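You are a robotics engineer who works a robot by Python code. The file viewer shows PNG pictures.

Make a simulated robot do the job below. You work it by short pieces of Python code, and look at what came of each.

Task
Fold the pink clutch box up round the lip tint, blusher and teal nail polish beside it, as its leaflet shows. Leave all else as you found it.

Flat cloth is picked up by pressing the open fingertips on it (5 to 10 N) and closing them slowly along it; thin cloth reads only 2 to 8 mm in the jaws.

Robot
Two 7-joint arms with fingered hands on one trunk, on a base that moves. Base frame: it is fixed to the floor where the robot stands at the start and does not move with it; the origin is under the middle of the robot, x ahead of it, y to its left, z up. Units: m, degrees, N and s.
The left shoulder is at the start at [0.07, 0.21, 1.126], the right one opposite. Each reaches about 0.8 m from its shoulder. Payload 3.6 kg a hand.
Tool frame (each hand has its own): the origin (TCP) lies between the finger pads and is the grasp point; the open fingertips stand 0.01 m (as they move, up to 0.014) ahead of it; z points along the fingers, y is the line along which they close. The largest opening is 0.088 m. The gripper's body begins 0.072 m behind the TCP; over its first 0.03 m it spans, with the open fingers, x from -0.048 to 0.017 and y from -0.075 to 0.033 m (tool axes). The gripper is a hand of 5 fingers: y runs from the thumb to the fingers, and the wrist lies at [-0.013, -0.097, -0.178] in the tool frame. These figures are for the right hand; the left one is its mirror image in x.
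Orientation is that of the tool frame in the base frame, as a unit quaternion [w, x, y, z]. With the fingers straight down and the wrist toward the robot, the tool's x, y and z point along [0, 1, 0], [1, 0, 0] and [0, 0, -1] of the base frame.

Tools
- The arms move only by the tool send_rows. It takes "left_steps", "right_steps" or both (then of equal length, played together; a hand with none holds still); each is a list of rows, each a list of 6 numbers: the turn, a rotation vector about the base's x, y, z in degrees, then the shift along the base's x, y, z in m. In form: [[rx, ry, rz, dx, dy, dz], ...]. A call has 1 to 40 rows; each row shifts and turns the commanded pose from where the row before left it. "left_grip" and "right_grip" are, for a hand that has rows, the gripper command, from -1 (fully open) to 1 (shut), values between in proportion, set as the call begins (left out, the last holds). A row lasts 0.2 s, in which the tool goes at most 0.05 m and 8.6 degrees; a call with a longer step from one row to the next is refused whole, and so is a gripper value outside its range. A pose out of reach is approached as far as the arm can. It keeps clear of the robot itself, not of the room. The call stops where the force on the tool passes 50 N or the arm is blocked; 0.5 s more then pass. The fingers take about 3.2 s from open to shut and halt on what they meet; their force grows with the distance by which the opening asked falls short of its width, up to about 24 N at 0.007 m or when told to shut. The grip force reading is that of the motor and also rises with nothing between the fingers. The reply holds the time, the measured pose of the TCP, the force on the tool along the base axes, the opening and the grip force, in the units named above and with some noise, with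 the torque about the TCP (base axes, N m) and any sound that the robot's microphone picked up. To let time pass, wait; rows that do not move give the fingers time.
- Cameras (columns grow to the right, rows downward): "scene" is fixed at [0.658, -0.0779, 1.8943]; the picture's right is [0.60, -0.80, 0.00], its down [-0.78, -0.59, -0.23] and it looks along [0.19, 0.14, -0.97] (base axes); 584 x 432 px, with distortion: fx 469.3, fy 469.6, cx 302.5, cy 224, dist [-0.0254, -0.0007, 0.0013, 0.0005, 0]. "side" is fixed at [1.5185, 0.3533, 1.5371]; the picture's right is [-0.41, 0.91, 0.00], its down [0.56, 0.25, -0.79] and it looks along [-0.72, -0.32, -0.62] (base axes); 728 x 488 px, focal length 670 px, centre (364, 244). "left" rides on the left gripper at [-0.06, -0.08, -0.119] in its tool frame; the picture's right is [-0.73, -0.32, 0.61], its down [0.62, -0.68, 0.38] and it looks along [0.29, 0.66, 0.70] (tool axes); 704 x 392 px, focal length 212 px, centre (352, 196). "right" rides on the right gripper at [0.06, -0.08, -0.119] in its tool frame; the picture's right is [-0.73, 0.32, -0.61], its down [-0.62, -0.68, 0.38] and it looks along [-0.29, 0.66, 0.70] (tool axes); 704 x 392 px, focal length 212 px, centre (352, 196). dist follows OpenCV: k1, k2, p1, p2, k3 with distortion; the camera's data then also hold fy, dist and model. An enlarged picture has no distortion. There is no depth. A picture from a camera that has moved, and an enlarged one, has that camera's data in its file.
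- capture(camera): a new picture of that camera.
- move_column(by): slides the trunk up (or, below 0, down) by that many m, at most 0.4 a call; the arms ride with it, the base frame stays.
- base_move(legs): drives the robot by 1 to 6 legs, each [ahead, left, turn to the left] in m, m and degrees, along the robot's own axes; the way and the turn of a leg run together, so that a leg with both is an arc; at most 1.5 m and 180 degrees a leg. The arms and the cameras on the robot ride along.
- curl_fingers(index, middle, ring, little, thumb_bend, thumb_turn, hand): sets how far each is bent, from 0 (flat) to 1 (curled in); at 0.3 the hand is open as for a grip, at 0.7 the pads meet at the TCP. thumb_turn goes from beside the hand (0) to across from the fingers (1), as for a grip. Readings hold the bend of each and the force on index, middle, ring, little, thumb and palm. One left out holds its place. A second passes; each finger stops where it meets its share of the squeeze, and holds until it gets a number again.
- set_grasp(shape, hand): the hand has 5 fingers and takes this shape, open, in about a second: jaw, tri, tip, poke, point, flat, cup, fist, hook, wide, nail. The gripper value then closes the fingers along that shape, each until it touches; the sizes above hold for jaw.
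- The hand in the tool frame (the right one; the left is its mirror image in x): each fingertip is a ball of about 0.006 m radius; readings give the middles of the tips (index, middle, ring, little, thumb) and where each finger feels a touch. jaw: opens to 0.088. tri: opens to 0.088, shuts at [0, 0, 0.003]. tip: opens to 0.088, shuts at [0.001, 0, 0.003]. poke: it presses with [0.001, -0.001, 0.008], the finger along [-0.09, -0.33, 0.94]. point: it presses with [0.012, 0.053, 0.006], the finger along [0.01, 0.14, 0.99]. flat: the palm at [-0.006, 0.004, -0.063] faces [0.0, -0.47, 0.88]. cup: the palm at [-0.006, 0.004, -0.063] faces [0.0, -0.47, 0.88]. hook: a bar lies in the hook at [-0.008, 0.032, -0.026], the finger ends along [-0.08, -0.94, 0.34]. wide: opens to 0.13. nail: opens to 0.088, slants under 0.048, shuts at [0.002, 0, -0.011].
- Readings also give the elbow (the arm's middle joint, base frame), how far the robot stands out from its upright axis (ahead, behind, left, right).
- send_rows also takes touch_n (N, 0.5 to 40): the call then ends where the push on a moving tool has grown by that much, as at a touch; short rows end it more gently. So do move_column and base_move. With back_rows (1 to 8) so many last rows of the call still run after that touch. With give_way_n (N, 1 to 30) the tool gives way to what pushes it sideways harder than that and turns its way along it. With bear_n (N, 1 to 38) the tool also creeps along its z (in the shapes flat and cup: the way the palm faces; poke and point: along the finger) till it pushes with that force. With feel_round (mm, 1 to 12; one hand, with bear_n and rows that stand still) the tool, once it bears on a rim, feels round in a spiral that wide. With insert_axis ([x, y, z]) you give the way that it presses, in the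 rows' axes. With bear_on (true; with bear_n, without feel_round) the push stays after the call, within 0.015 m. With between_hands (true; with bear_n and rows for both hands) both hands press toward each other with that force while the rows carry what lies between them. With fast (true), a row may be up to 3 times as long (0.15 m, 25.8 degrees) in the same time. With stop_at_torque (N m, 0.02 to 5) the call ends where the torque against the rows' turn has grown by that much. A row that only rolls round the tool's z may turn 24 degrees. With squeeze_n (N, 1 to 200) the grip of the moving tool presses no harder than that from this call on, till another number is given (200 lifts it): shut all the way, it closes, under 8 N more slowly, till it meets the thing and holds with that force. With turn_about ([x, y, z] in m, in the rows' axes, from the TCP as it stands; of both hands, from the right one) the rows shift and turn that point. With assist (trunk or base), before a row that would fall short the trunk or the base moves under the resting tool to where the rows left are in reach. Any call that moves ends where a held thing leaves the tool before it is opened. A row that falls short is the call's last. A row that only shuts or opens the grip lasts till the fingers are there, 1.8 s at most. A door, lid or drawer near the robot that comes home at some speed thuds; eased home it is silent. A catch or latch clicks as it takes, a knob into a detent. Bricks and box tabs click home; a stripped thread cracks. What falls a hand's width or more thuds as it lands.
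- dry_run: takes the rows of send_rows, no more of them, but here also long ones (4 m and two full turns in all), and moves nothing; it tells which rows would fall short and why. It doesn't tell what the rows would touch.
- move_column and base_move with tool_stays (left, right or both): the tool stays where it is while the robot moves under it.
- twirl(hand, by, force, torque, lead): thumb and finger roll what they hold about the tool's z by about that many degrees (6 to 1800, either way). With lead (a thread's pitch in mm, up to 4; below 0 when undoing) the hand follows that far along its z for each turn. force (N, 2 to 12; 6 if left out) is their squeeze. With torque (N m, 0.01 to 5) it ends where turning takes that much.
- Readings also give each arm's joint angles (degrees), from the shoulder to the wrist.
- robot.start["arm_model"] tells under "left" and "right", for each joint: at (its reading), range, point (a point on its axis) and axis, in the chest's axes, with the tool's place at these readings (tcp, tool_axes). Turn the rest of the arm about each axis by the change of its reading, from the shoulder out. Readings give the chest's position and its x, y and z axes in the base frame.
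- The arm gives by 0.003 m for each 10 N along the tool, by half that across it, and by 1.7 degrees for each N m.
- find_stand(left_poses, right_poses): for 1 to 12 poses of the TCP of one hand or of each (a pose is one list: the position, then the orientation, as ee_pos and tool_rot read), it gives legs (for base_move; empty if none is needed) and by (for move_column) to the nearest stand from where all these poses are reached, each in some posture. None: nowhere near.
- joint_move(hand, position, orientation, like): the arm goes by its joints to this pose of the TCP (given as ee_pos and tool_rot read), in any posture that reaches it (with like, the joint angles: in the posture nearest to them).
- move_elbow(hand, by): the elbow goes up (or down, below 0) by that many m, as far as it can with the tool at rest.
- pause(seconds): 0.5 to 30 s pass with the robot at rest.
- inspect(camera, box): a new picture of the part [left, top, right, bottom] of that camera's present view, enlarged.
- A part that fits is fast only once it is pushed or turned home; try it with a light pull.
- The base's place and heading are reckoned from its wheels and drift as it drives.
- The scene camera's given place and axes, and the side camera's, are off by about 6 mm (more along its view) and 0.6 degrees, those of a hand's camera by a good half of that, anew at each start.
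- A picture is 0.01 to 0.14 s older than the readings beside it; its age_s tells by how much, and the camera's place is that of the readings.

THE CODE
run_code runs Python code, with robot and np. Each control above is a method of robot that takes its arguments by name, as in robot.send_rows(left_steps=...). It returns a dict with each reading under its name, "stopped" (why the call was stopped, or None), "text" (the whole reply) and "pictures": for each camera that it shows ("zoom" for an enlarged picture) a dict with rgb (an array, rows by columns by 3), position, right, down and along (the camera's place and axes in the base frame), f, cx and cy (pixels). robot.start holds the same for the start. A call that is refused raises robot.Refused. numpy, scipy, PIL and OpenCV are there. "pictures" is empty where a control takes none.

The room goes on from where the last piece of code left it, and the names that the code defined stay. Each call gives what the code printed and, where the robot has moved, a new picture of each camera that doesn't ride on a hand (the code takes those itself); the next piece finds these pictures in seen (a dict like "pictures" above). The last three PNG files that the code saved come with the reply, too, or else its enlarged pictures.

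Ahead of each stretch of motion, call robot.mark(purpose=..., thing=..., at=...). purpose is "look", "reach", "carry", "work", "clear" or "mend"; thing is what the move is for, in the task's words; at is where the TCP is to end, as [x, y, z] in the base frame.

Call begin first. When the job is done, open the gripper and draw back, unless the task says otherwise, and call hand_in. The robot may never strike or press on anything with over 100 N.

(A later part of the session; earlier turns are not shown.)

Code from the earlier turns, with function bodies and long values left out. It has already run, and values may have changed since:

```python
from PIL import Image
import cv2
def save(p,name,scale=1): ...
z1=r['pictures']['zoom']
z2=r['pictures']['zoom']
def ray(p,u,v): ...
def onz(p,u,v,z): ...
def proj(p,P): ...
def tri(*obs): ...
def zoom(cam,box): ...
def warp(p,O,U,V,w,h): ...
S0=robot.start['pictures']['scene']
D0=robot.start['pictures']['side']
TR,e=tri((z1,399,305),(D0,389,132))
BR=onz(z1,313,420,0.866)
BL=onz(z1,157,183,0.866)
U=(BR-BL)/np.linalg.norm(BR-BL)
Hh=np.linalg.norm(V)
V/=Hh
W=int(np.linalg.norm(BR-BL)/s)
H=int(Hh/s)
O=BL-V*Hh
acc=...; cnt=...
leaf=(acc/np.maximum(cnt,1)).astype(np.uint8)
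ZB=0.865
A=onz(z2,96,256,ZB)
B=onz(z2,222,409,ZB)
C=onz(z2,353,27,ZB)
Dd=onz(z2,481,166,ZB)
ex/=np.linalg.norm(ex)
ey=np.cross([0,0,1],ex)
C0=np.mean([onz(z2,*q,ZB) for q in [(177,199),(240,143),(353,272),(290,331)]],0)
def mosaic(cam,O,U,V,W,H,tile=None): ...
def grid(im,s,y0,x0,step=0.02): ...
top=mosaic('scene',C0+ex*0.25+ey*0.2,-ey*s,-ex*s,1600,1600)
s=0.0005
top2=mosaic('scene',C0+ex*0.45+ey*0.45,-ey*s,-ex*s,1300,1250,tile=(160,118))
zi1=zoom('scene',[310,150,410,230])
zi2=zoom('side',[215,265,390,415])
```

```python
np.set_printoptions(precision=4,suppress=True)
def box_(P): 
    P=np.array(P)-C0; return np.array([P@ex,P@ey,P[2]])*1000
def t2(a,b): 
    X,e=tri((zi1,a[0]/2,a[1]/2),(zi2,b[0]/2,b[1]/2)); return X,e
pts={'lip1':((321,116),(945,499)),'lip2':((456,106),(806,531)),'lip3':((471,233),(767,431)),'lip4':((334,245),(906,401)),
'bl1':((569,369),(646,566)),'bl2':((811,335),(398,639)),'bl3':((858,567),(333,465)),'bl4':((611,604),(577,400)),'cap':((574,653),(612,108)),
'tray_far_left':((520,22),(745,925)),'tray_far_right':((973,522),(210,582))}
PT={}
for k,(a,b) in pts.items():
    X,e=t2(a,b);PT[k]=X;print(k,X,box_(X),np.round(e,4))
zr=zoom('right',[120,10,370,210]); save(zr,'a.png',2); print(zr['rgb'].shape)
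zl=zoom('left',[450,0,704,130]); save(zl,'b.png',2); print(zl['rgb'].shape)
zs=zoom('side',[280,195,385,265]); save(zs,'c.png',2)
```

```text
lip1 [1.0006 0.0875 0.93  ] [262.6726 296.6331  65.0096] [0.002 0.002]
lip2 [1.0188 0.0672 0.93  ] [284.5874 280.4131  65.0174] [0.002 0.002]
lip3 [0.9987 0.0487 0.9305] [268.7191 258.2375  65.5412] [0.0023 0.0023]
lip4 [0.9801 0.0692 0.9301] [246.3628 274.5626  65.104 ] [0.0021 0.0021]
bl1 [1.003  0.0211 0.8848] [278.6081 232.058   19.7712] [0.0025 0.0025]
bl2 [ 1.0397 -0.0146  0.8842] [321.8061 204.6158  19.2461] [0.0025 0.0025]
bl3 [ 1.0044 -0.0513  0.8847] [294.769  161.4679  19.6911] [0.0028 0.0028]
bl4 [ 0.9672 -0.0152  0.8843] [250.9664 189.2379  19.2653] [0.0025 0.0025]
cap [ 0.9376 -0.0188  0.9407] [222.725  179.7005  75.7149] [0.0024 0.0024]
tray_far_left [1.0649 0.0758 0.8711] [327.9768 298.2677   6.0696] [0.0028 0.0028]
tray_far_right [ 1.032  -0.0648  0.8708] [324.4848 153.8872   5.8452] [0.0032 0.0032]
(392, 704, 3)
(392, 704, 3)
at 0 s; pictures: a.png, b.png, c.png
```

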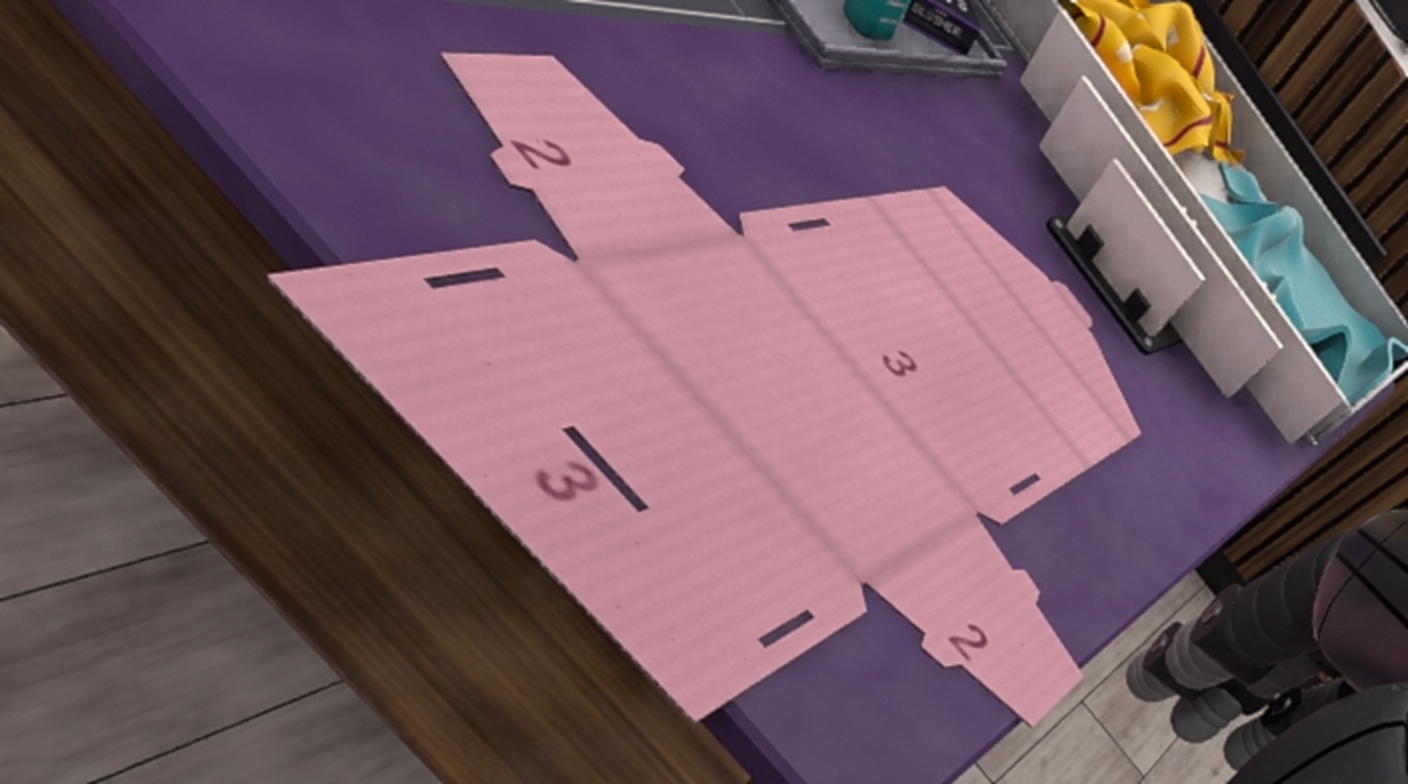

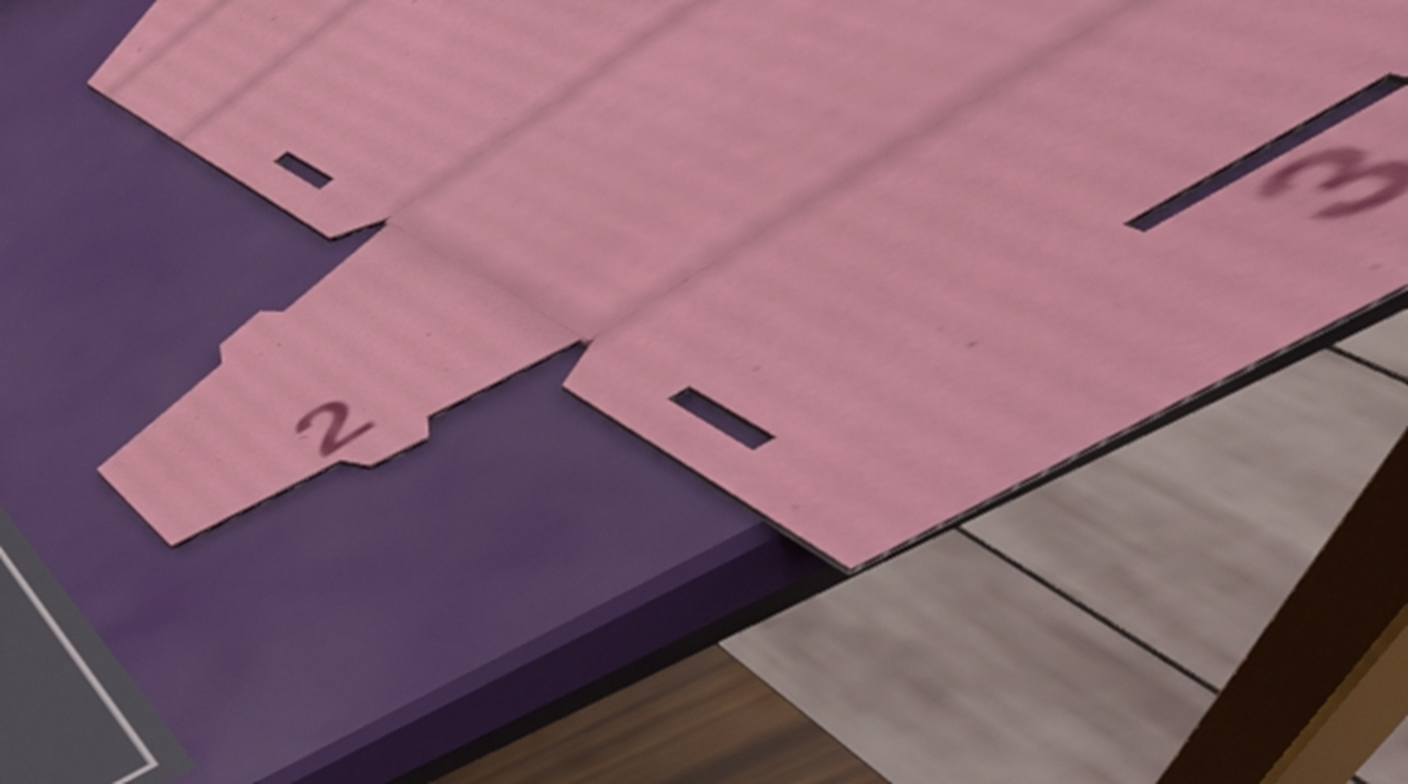

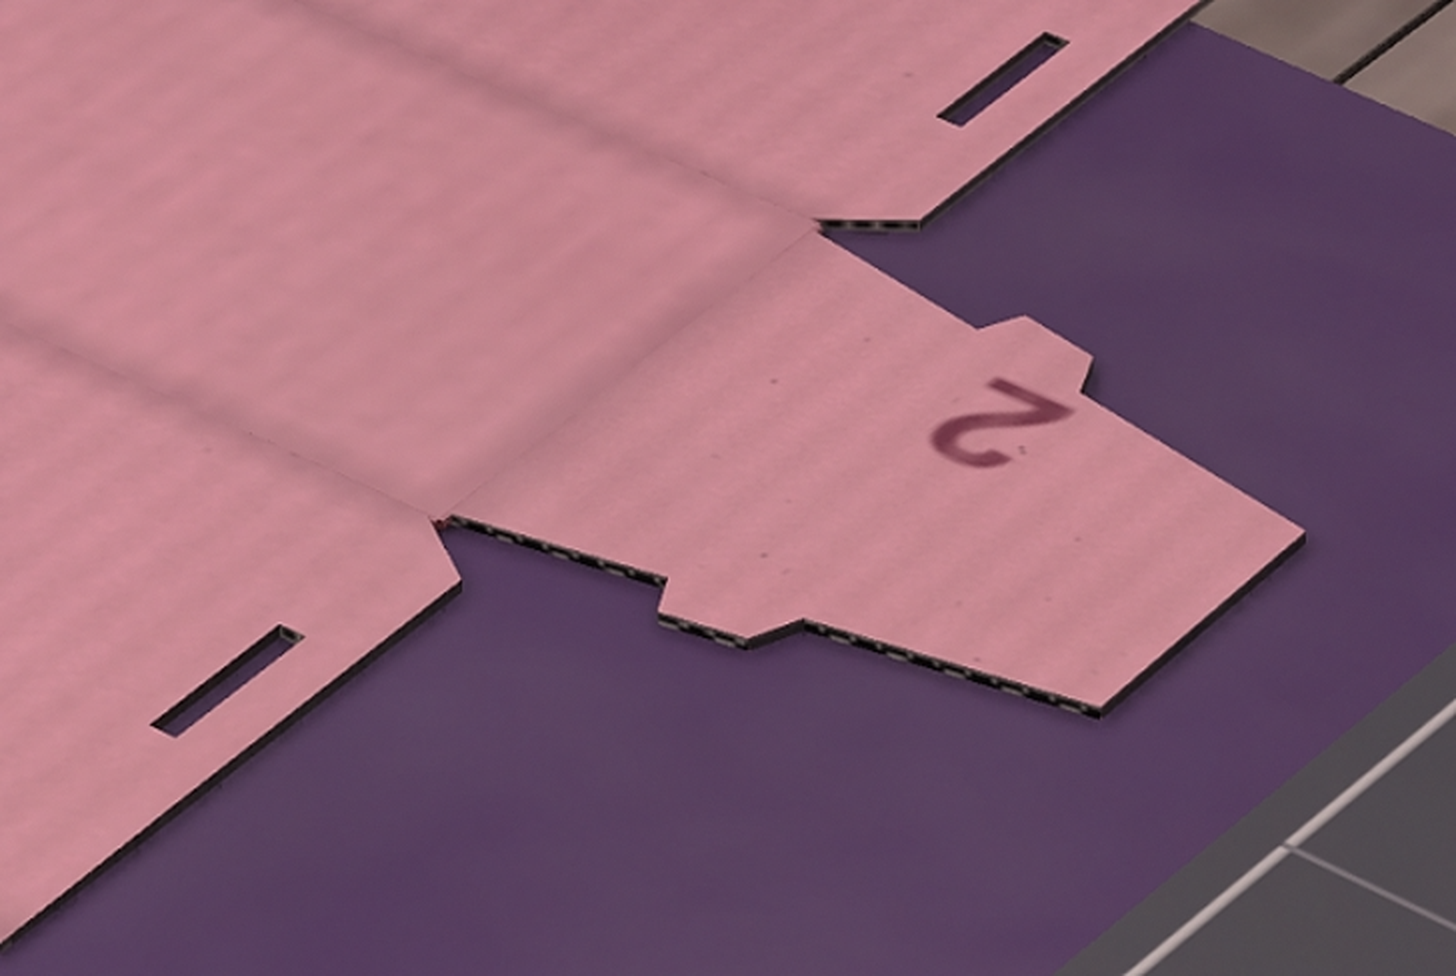

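```python
zh1=zoom('side',[470,10,650,150]); zh2=zoom('side',[200,0,340,95]); zh3=zoom('scene',[30,250,190,375]); zh4=zoom('right',[290,130,470,330])
def tile(ims,cols=2,scale=1):
    ims=[i['rgb'] if isinstance(i,dict) else i for i in ims]
    h=max(i.shape[0] for i in ims);w=max(i.shape[1] for i in ims);rows=(len(ims)+cols-1)//cols
    o=np.zeros((rows*h,cols*w,3),np.uint8)
    for k,i in enumerate(ims): o[(k//cols)*h:(k//cols)*h+i.shape[0],(k%cols)*w:(k%cols)*w+i.shape[1]]=i
    im=Image.fromarray(o)
    return im if scale==1 else im.resize((int(im.width*scale),int(im.height*scale)),Image.LANCZOS)
tile([zh1,zh2,zh3,zh4]).save('a.png')
zh5=zoom('right',[340,140,440,215]); zh6=zoom('right',[285,260,365,325]); zh7=zoom('scene',[95,252,170,308]); zh8=zoom('side',[495,85,590,148])
tile([zh5,zh6,zh7,zh8]).save('b.png')
save(S0,'c.png',2)
for z in [0.15,0.25,0.35]: print(z,[onz(S0,*q,z) for q in [(120,430),(165,395),(185,395),(225,430)]])
```

```text
0.15 [array([0.0191, 0.2361, 0.15  ]), array([0.2031, 0.1867, 0.15  ]), array([0.2461, 0.1304, 0.15  ]), array([ 0.2423, -0.055 ,  0.15  ])]
0.25 [array([0.0557, 0.2181, 0.25  ]), array([0.2291, 0.1716, 0.25  ]), array([0.2698, 0.1185, 0.25  ]), array([ 0.2662, -0.0563,  0.25  ])]
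0.35 [array([0.0924, 0.2001, 0.35  ]), array([0.2552, 0.1564, 0.35  ]), array([0.2934, 0.1065, 0.35  ]), array([ 0.29  , -0.0576,  0.35  ])]
at 0 s; pictures: a.png, b.png, c.png
```

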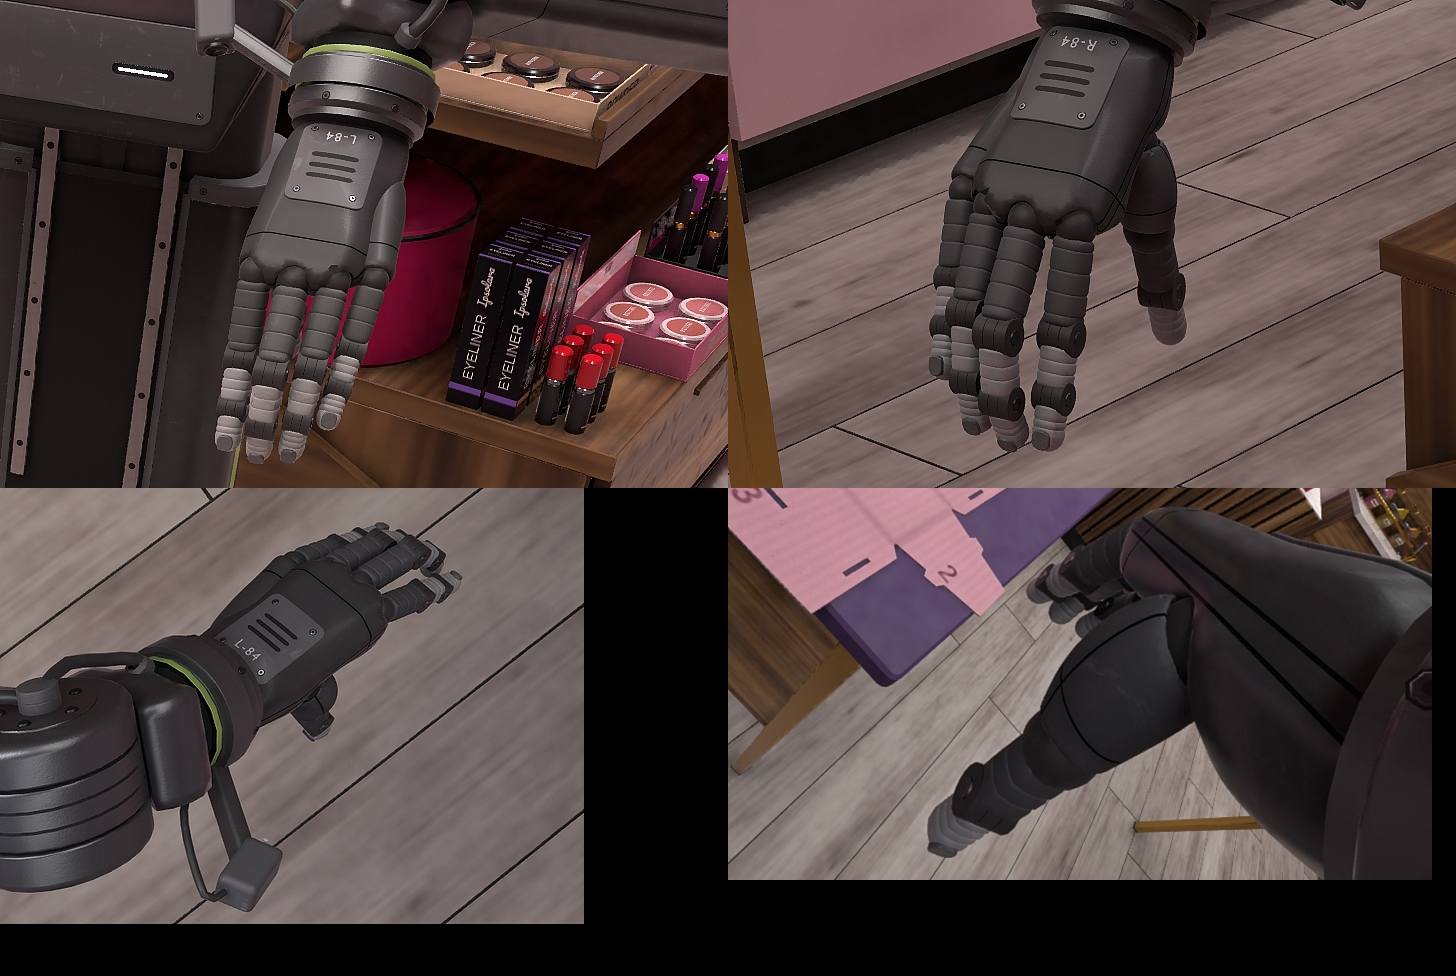

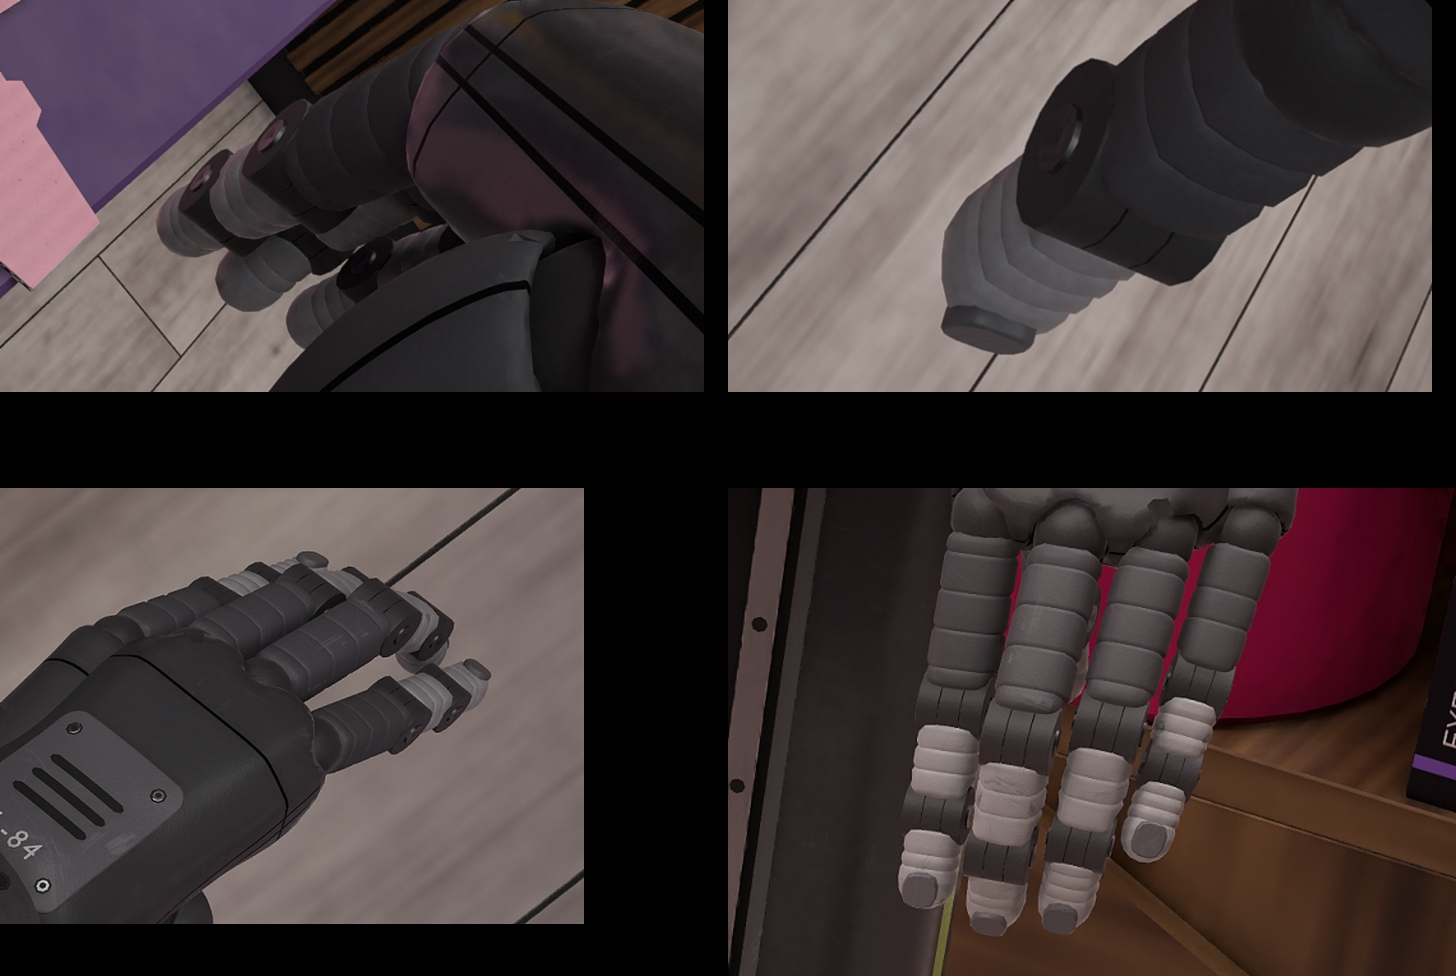

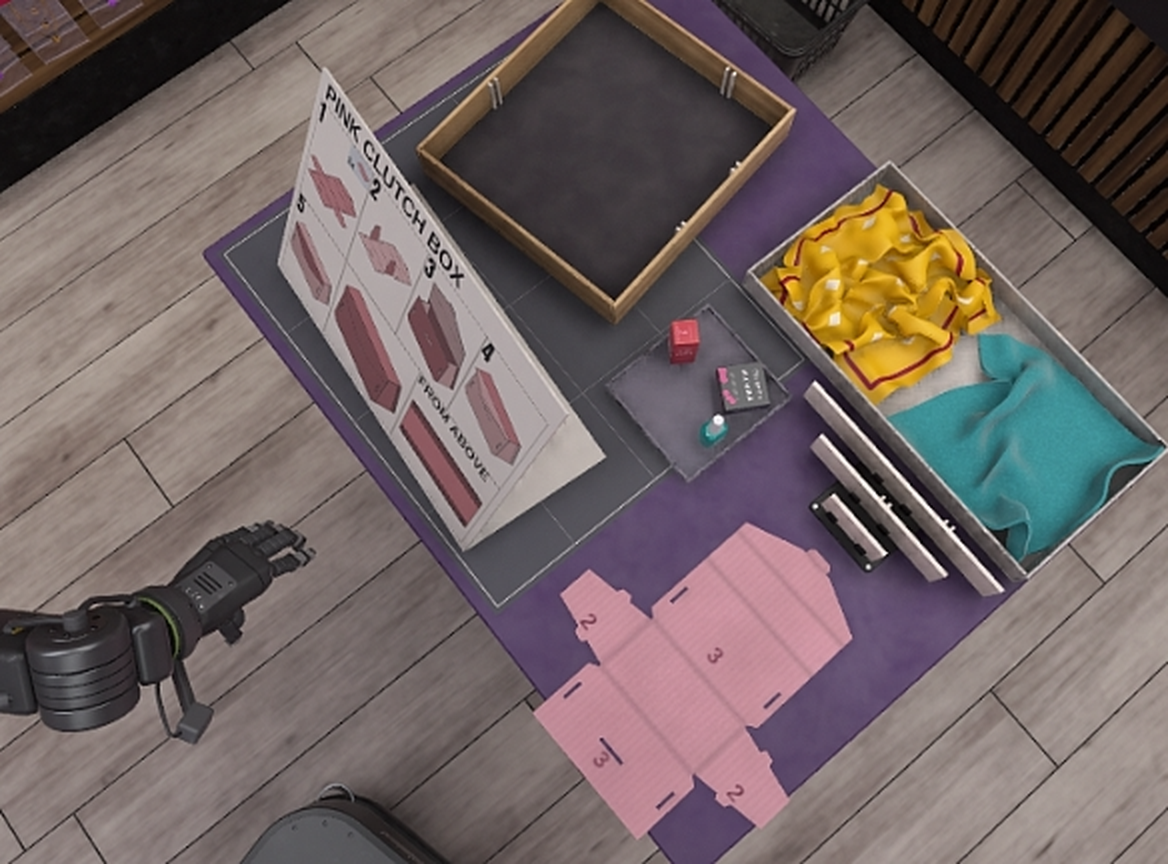

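```python
R0=robot.capture(camera='right')['pictures']['right']; L0=robot.capture(camera='left')['pictures']['left']
print('green legs',onz(R0,409,303,0),onz(R0,436,335,0),onz(D0,165,162,0))
print('own leg', onz(R0,205,274,0), onz(L0,608,222,0), box_(onz(R0,205,274,0)))
print('shelf corner',tri((R0,219,250),(L0,647,171)))
print('counter',onz(S0,437,10,0),onz(S0,584,158,0),onz(R0,372,155,0))
print('pink cabinets',onz(D0,10,115,0),onz(D0,120,72,0),onz(D0,200,35,0),onz(D0,245,20,0))
for z in [0.8,0.9,1.0]: print('green top',z,onz(D0,130,10,z),onz(D0,0,52,z),onz(D0,190,0,z))
s=0.004
O=np.array([2.4,1.0,0]); ims=[]
for p in [S0,D0,R0,L0]:
    ii,jj=np.meshgrid(np.arange(800),np.arange(800)); P=O+ii[...,None]*np.array([0,-s,0])+jj[...,None]*np.array([-s,0,0])
    im,m=warp(p,O,[0,-s,0],[-s,0,0],800,800); m&=((P-p['position'])@p['along']>0.05); im=np.ascontiguousarray(im*m[...,None]).astype(np.uint8)
    for k in np.arange(-2,2.5,0.5):
        c=int((1.0-k)/s); r_=int((2.4-k)/s); cv2.line(im,(c,0),(c,799),(255,255,0),1); cv2.line(im,(0,r_),(799,r_),(255,255,0),1); cv2.putText(im,'y%.1f'%k,(c+2,12),0,0.4,(0,255,255)); cv2.putText(im,'x%.1f'%k,(2,r_-2),0,0.4,(0,255,255))
    ims.append(im)
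tile(ims).save('a.png')
```

```text
green legs [ 1.0333 -1.4655  0.    ] [ 0.9522 -1.7968  0.    ] [-0.4641 -1.4883  0.    ]
own leg [ 0.5756 -0.2398  0.    ] [ 0.5888 -0.2415  0.    ] [ -86.5627 -110.5304 -865.    ]
shelf corner (array([ 0.5804, -0.2219,  0.4382]), [0.002891920468968797, 0.002891920468968998])
counter [2.2262 0.317  0.    ] [ 1.992 -0.599  0.   ] [ 2.0447 -0.6987  0.    ]
pink cabinets [-0.5203 -2.4668  0.    ] [-1.1519 -2.3134  0.    ] [-1.7969 -2.2309  0.    ] [-2.1371 -2.1168  0.    ]
green top 0.8 [-0.1625 -1.2202  0.8   ] [ 0.2662 -1.3265  0.8   ] [-0.3231 -1.1012  0.8   ]
green top 0.9 [ 0.0655 -1.0067  0.9   ] [ 0.4361 -1.0986  0.9   ] [-0.0732 -0.9039  0.9   ]
green top 1.0 [ 0.2936 -0.7932  1.    ] [ 0.606  -0.8707  1.    ] [ 0.1766 -0.7065  1.    ]
at 0 s; pictures: a.png
```

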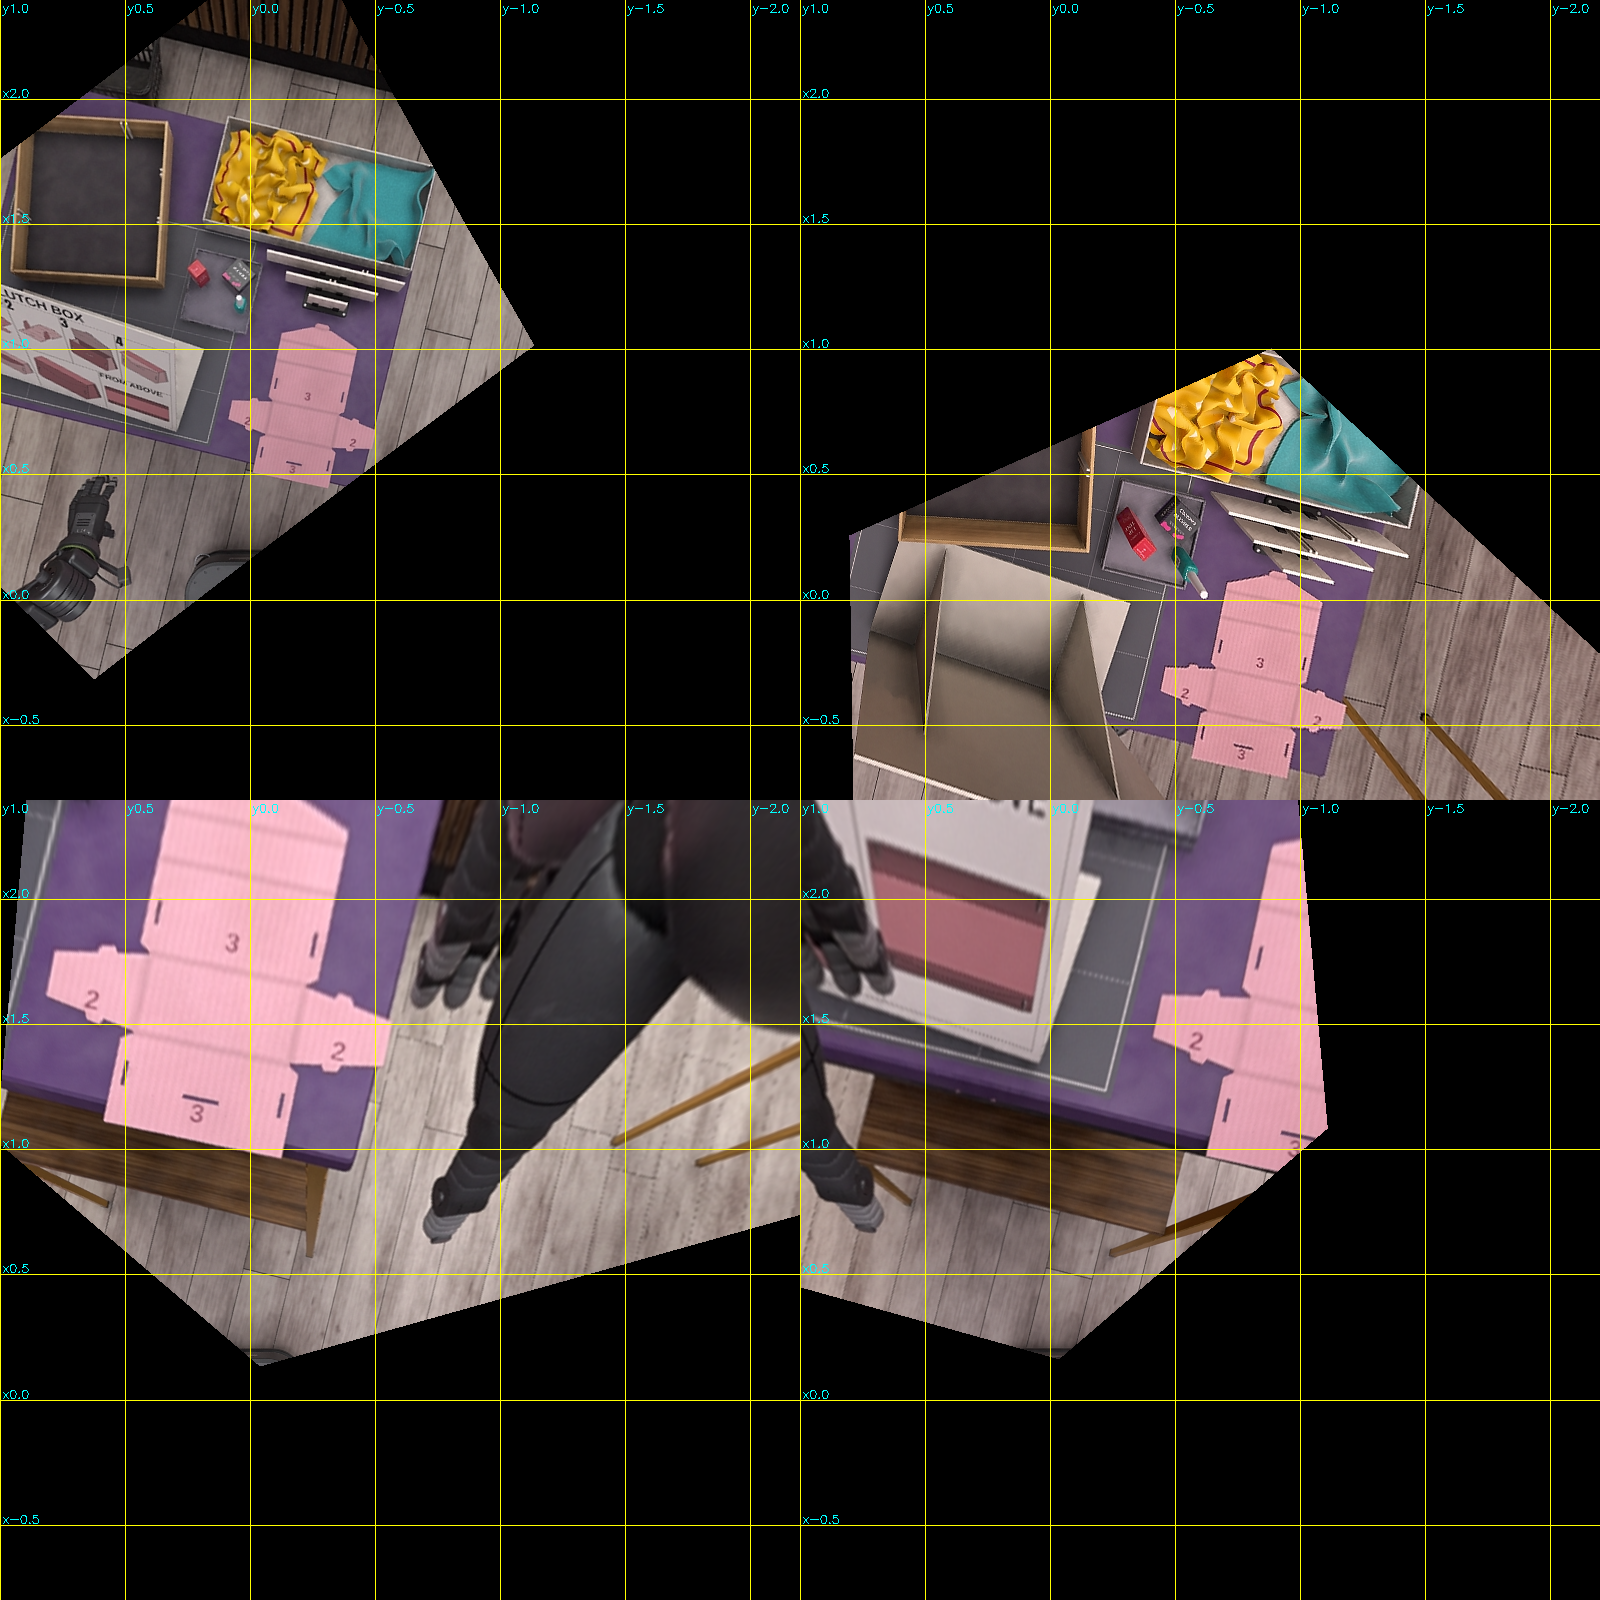

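```python
robot.mark(purpose='reach',thing='pink clutch box',at=[0.53,-0.08,0.95])
r=robot.curl_fingers(hand='left',index=0.0,middle=1.0,ring=1.0,little=1.0,thumb_bend=0.3,thumb_turn=0.0)
print(r['text']); rL0=r
zh1b=zoom('side',[470,10,650,150]); zh3b=zoom('scene',[50,235,200,350]); zh4b=zoom('left',[200,60,460,300]); zh9=zoom('side',[490,70,600,144])
tile([zh1b,zh3b,zh4b,zh9]).save('a.png')
```

```text
time: 2.4
left_ee_pos: [0.5258, 0.2139, 1.0318]
left_tool_rot: [0.0, 0.706, 0.709, 0.0]
left_wrist_force: [0.3, -0.5, 0.4]
left_mean force: [0.01, -0.11, -0.02]
left_ft_torque: [-0.02, 0.03, -0.03]
left_width: 0.1234
left_grasp_force: 0.0
left_shape: fingers
left_bend: [0.0, 0.93, 0.89, 0.85, 0.3, 0.27]
left_finger forces: [0.0, 0.0, 0.0, 0.0, 0.0, 0.0]
left_fingertips: [[-0.0091, 0.079, -0.018], [0.0083, -0.0153, -0.0376], [0.0182, -0.0199, -0.0328], [0.0285, -0.0171, -0.0304], [-0.081, -0.037, -0.0413]]
left_joint angles: [96.9, 58.3, -81.9, 115.9, 68.1, -81.0, 58.2]
left_elbow: [0.2537, 0.4595, 1.1522]
right_ee_pos: [0.4912, -0.2844, 1.011]
right_tool_rot: [0.0, 0.708, 0.706, -0.001]
right_wrist_force: [0.1, -0.1, 0.2]
right_mean force: [0.08, 0.1, -0.05]
right_ft_torque: [-0.03, 0.01, 0.01]
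right_width: 0.0878
right_grasp_force: 0.0
right_shape: jaw
right_bend: [0.3, 0.3, 0.3, 0.3, 0.3, 0.97]
right_finger forces: [0.0, 0.1, 0.0, 0.0, 0.0, 0.0]
right_fingertips: [[0.0051, 0.0481, 0.0022], [-0.0086, 0.0505, 0.003], [-0.0236, 0.0504, -0.0005], [-0.036, 0.0474, -0.0155], [0.0003, -0.0495, 0.0005]]
right_joint angles: [-21.2, 127.0, 17.8, 122.3, 81.8, -41.8, 60.7]
right_elbow: [0.1664, -0.4517, 1.295]
trunk travel left (down, up): [-0.661, 0.279]
robot x, y, heading: [0.0025, -0.0031, -0.2]
stands out: [0.614, 0.267, 0.524, 0.529]
chest position: [0.0033, -0.0002, 1.1249]
chest axes: [[1.0, 0.0, -0.0024], [0.0, 1.0, 0.0001], [0.0024, -0.0001, 1.0]]
at 2 s; pictures: scene, side, a.png
```

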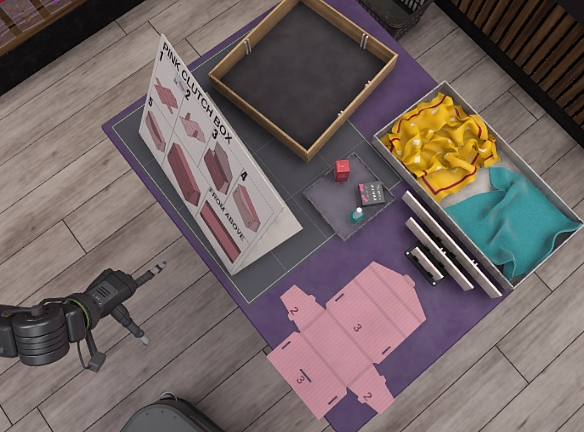

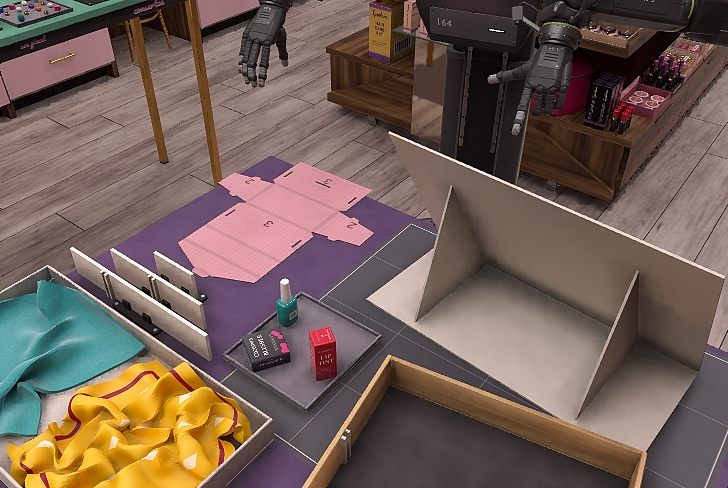

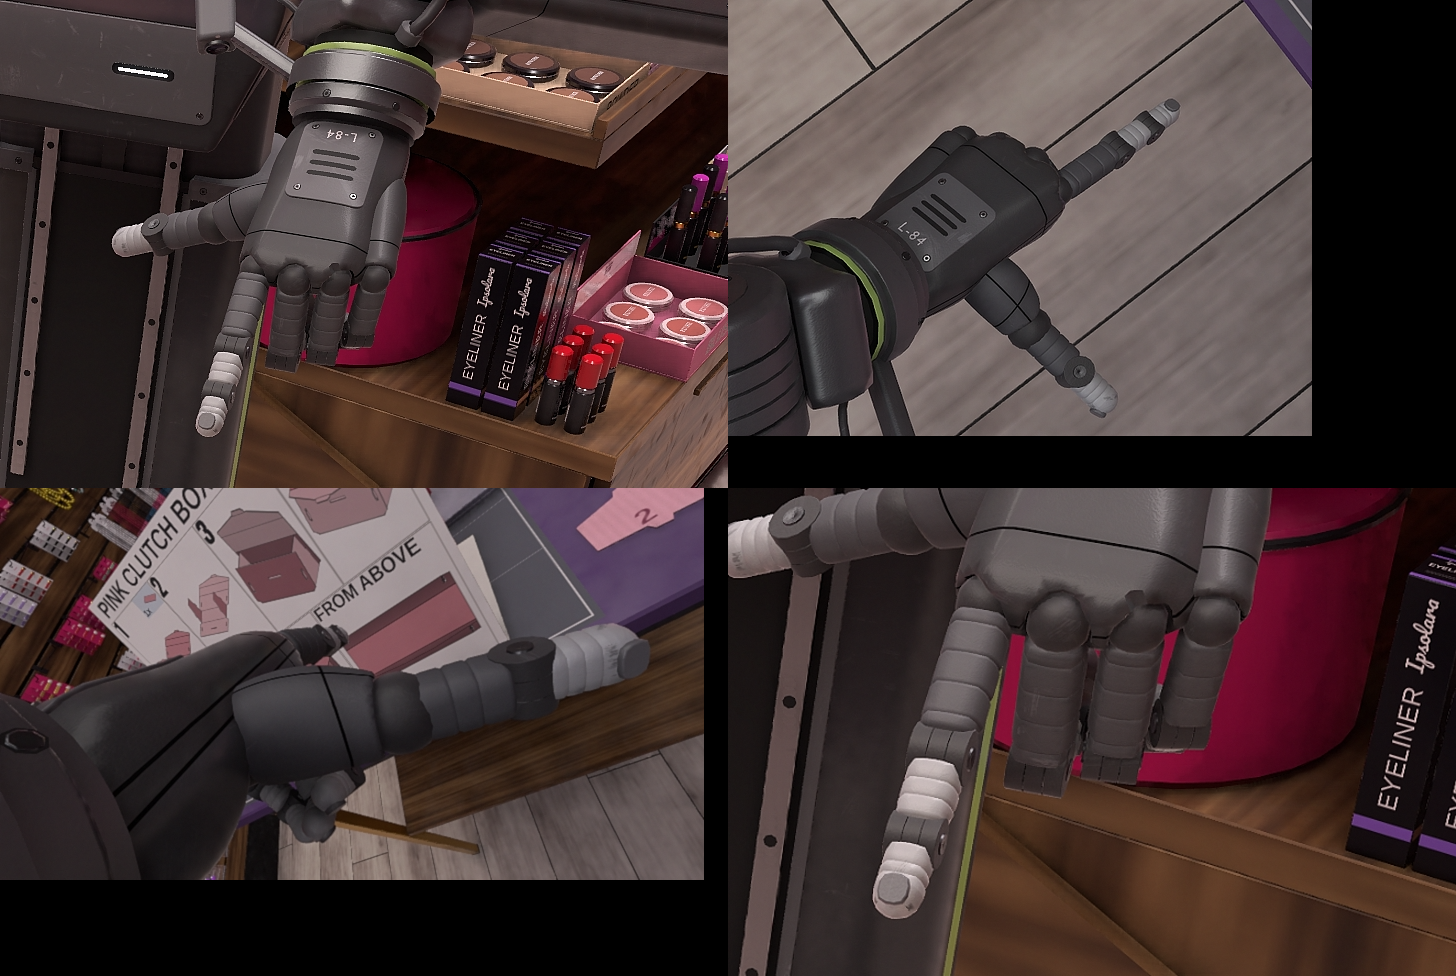

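```python
r=robot.set_grasp(shape='point',hand='right'); rR0=r
print('\n'.join(l for l in r['text'].split('\n') if l.startswith('right')))
zh2b=zoom('side',[200,0,340,95]); zh4c=zoom('right',[290,110,490,300])
tile([zh2b,zh4c]).save('a.png')
from scipy.spatial.transform import Rotation as Rot, Slerp
def Rq(q): return Rot.from_quat([q[1],q[2],q[3],q[0]]).as_matrix()
def qR(R): q=Rot.from_matrix(R).as_quat(); return [float(q[3]),float(q[0]),float(q[1]),float(q[2])]
pL=np.array(rL0['left_ee_pos']); RL=Rq(rL0['left_tool_rot'])
for n,a,b in [('tip',(209,422),(1169-728,109)),('dip',(217,392),(1153-728,123)),('pip',(230,347),(1117-728,148)),('mcp',(253,268),(1066-728,187)),('thumb',(126,241),(1104-728,400)),('thumbIP',(156,234),(1076-728,368))]:
    X,e=tri((zh1b,*a),(zh3b,*b)); print(n,RL.T@(X-pL),np.round(e,4))
```

```text
right_ee_pos: [0.4911, -0.2844, 1.0111]
right_tool_rot: [0.0, 0.708, 0.706, -0.001]
right_wrist_force: [-0.4, -0.3, 0.1]
right_ft_torque: [0.05, -0.05, 0.0]
right_width: 0.0
right_grasp_force: 0.0
right_shape: point
right_bend: [0.26, 0.96, 0.97, 0.95, 0.99, 0.58]
right_finger forces: [0.1, 0.1, 0.1, 0.0, 0.0, 0.1]
right_fingertips: [[0.0124, 0.0549, -0.0007], [-0.0076, -0.008, -0.0438], [-0.0214, -0.0087, -0.0488], [-0.0311, -0.0084, -0.0492], [0.0162, 0.0287, -0.0229]]
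right_joint angles: [-21.2, 127.0, 17.8, 122.3, 81.8, -41.8, 60.7]
right_elbow: [0.1664, -0.4517, 1.295]
tip [-0.0159  0.0819 -0.0214] [0.0008 0.0008]
dip [-0.0167  0.0726 -0.0309] [0.0002 0.0002]
pip [-0.0163  0.055  -0.0444] [0.001 0.001]
mcp [-0.017   0.03   -0.0699] [0.0002 0.0002]
thumb [-0.0864 -0.0343 -0.0437] [0.0009 0.0009]
thumbIP [-0.0706 -0.0291 -0.0525] [0.0021 0.0021]
at 4 s; pictures: scene, side, a.png
```

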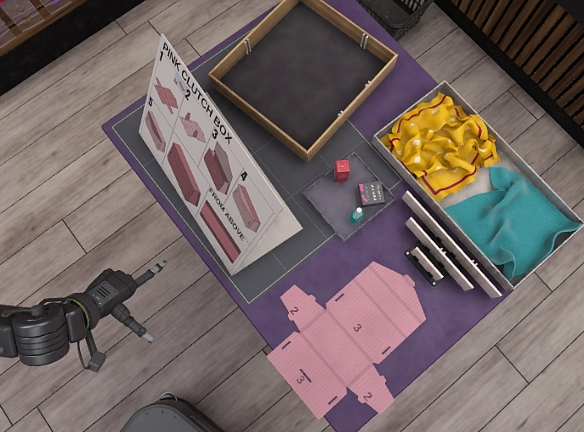

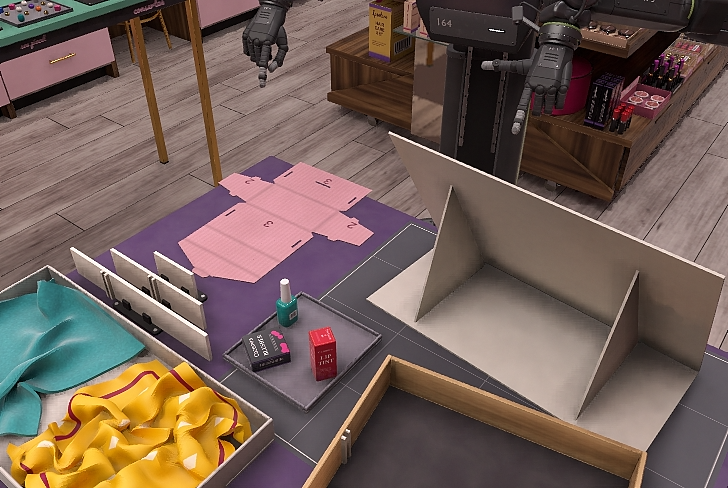

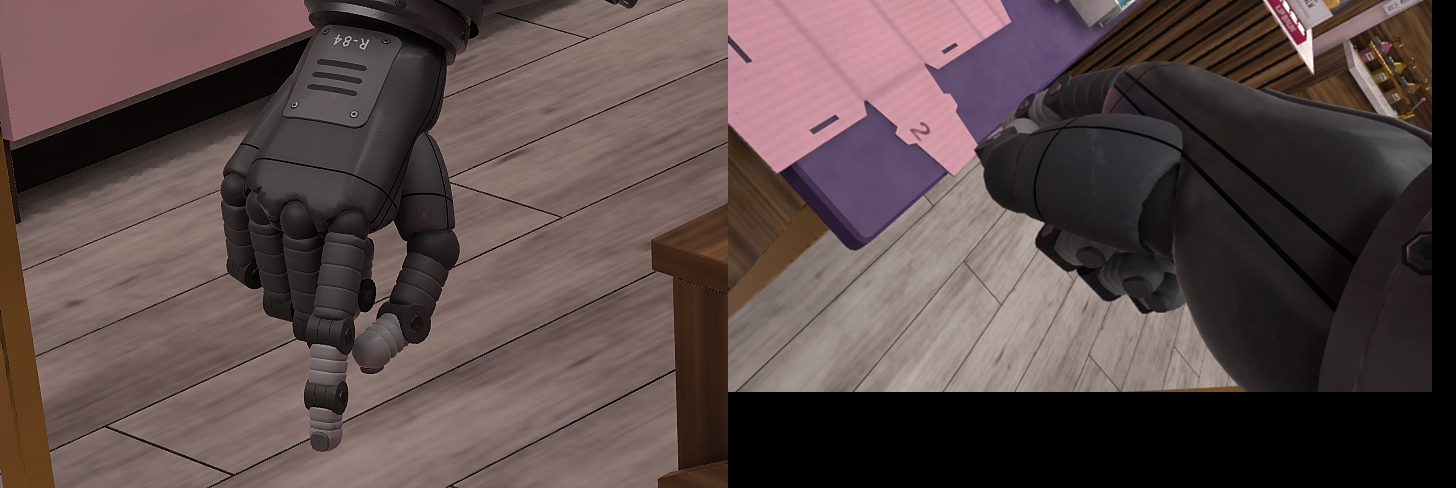

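```python
from scipy.optimize import least_squares
AM=robot.start['arm_model']
def fk(h,q):
    m=AM[h]; R=np.eye(3); t=np.zeros(3); P=[]
    for i in range(7):
        p=np.array(m['point'][i]); P.append(R@p+t)
        a=np.array(m['axis'][i]); Ri=cv2.Rodrigues(a/np.linalg.norm(a)*np.radians(q[i]-m['at'][i]))[0]
        t=t+R@(p-Ri@p); R=R@Ri
    return R@np.array(m['tcp'])+t, R@np.array(m['tool_axes']).T, np.array(P)
def ik(h,p,R,q0=None):
    m=AM[h]; rg=np.array(m['range']); mid=rg.mean(1); half=(rg[:,1]-rg[:,0])/2
    if q0 is None: q0=np.array([40,60,-40,90,60,-40,40.])
    def f(q):
        pp,RR,_=fk(h,q); return np.r_[(pp-p)*1000,cv2.Rodrigues(RR@R.T)[0].ravel()*200,0.6*((q-mid)/half)**3]
    s=least_squares(f,np.clip(q0,rg[:,0]+1,rg[:,1]-1),bounds=(rg[:,0],rg[:,1]),max_nfev=40)
    return s.x,np.linalg.norm(s.fun[:6])
def Rz(a): return Rot.from_euler('z',a,degrees=True).as_matrix()
def Ry(a): return Rot.from_euler('y',a,degrees=True).as_matrix()
def Rx(a): return Rot.from_euler('x',a,degrees=True).as_matrix()
RD=np.array([[0,1,0],[1,0,0],[0,0,-1.]]).T
def ori(psi,pitch=0,roll=0):
    # psi: azimuth of tool y; pitch>0 lifts the fingers forward; roll about the forward axis
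    return Rz(psi)@Rx(roll)@Ry(-pitch)@RD
TIPF={'left':np.array([-0.0091,0.079,-0.018]),'right':np.array([0.0091,0.079,-0.018])}
TIPP=np.array([0.0124,0.0549,-0.0007])
def mk(h,pt,R,off=np.zeros(3)): return (h,np.array(pt)/1000-R@off,R)
poses={'R1':mk('right',(42,-30,8),ori(110,0),TIPP),
'L1':mk('left',(-118,60,-8),ori(15,15),TIPF['left']),
'L1b':mk('left',(-77,60,110),ori(15,0),TIPF['left']),
'L2':mk('left',(-10,148,10),ori(0,-8),TIPF['left']),
'L2b':mk('left',(-5,45,70),ori(-5,-8),TIPF['left']),
'R3':mk('right',(0,-162,-8),ori(100,20),TIPF['right']),
'R3b':mk('right',(0,-40,70),ori(100,0),TIPF['right']),
'lip':mk('right',(265,277,55),ori(53.5,15)),
'blu':mk('right',(286,197,12),ori(57.6,5)),
'blu2':mk('right',(286,197,12),ori(147.6,0)),
'pl180':mk('right',(0,20,12),ori(180,0)),
'pl90':mk('right',(0,-20,55),ori(90,15)),
'R6':mk('right',(110,-70,25),ori(95,0),TIPF['right']),
'R7':mk('right',(34,0,70),ori(150,10),TIPF['right']),
'L6':mk('left',(-38,0,55),ori(15,15),TIPF['left'])}
def evalstand(u,v,hd,zc):
    out=[]
    for k,(h,p,R) in poses.items():
        Rb=Rz(hd); q,e=ik(h,Rb.T@(p-np.array([u,v,zc-0.865])),Rb.T@R)
        out.append('%s:%.0f/e%.0f/w%.0f'%(k,e,q[3],q[5]))
    print((u,v,hd,zc),' '.join(out))
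for st in [(0,-0.45,90,1.2),(-0.03,-0.42,80,1.2),(-0.08,-0.42,75,1.2),(0,-0.42,85,1.15),(-0.05,-0.42,90,1.2),(-0.39,0.1,0,1.2),(-0.39,0.0,10,1.2)]: evalstand(*st)
```

```text
(0, -0.45, 90, 1.2) R1:0/e135/w-77 L1:0/e83/w-47 L1b:0/e101/w-55 L2:0/e46/w-65 L2b:0/e87/w-60 R3:0/e132/w-65 R3b:0/e140/w-73 lip:0/e55/w-67 blu:0/e77/w-66 blu2:0/e40/w-62 pl180:0/e93/w-56 pl90:0/e125/w-79 R6:24/e144/w-81 R7:0/e124/w-47 L6:0/e110/w-42
(-0.03, -0.42, 80, 1.2) R1:0/e135/w-74 L1:0/e100/w-36 L1b:0/e118/w-55 L2:0/e74/w-59 L2b:0/e105/w-65 R3:0/e135/w-61 R3b:0/e142/w-76 lip:0/e52/w-65 blu:0/e74/w-70 blu2:0/e27/w-65 pl180:0/e92/w-52 pl90:0/e127/w-79 R6:25/e144/w-80 R7:0/e122/w-49 L6:0/e124/w-33
(-0.08, -0.42, 75, 1.2) R1:0/e134/w-72 L1:0/e106/w-28 L1b:0/e122/w-55 L2:0/e78/w-63 L2b:0/e106/w-64 R3:0/e138/w-52 R3b:0/e144/w-76 lip:0/e38/w-55 blu:0/e64/w-65 blu2:20/e11/w-67 pl180:0/e89/w-56 pl90:0/e129/w-79 R6:15/e144/w-70 R7:0/e116/w-49 L6:0/e127/w-33
(0, -0.42, 85, 1.15) R1:0/e142/w-75 L1:0/e101/w-44 L1b:0/e114/w-63 L2:0/e73/w-62 L2b:0/e103/w-61 R3:0/e141/w-67 R3b:3/e144/w-71 lip:0/e65/w-75 blu:0/e85/w-70 blu2:0/e54/w-63 pl180:0/e99/w-51 pl90:0/e130/w-76 R6:55/e144/w-73 R7:0/e131/w-50 L6:0/e125/w-40
(-0.05, -0.42, 90, 1.2) R1:0/e143/w-74 L1:0/e94/w-42 L1b:0/e109/w-51 L2:0/e58/w-62 L2b:0/e93/w-58 R3:0/e137/w-67 R3b:27/e144/w-76 lip:0/e68/w-69 blu:0/e85/w-69 blu2:0/e48/w-63 pl180:0/e103/w-57 pl90:0/e136/w-77 R6:53/e144/w-73 R7:0/e129/w-41 L6:0/e117/w-43
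(-0.39, 0.1, 0, 1.2) R1:0/e89/w-64 L1:0/e116/w-80 L1b:0/e133/w-81 L2:0/e141/w-76 L2b:0/e132/w-70 R3:0/e68/w-78 R3b:0/e107/w-62 lip:0/e26/w-32 blu:12/e11/w-42 blu2:112/e11/w-76 pl180:129/e77/w-74 pl90:0/e116/w-48 R6:0/e75/w-65 R7:14/e62/w-81 L6:0/e110/w-77
(-0.39, 0.0, 10, 1.2) R1:0/e99/w-57 L1:0/e130/w-65 L1b:13/e144/w-73 L2:0/e142/w-78 L2b:0/e140/w-72 R3:0/e90/w-63 R3b:0/e119/w-59 lip:8/e11/w-27 blu:14/e11/w-37 blu2:115/e11/w-71 pl180:0/e88/w-74 pl90:0/e124/w-44 R6:0/e91/w-60 R7:0/e64/w-81 L6:0/e126/w-69
at 4 s; pictures: none, as the robot has not moved
```

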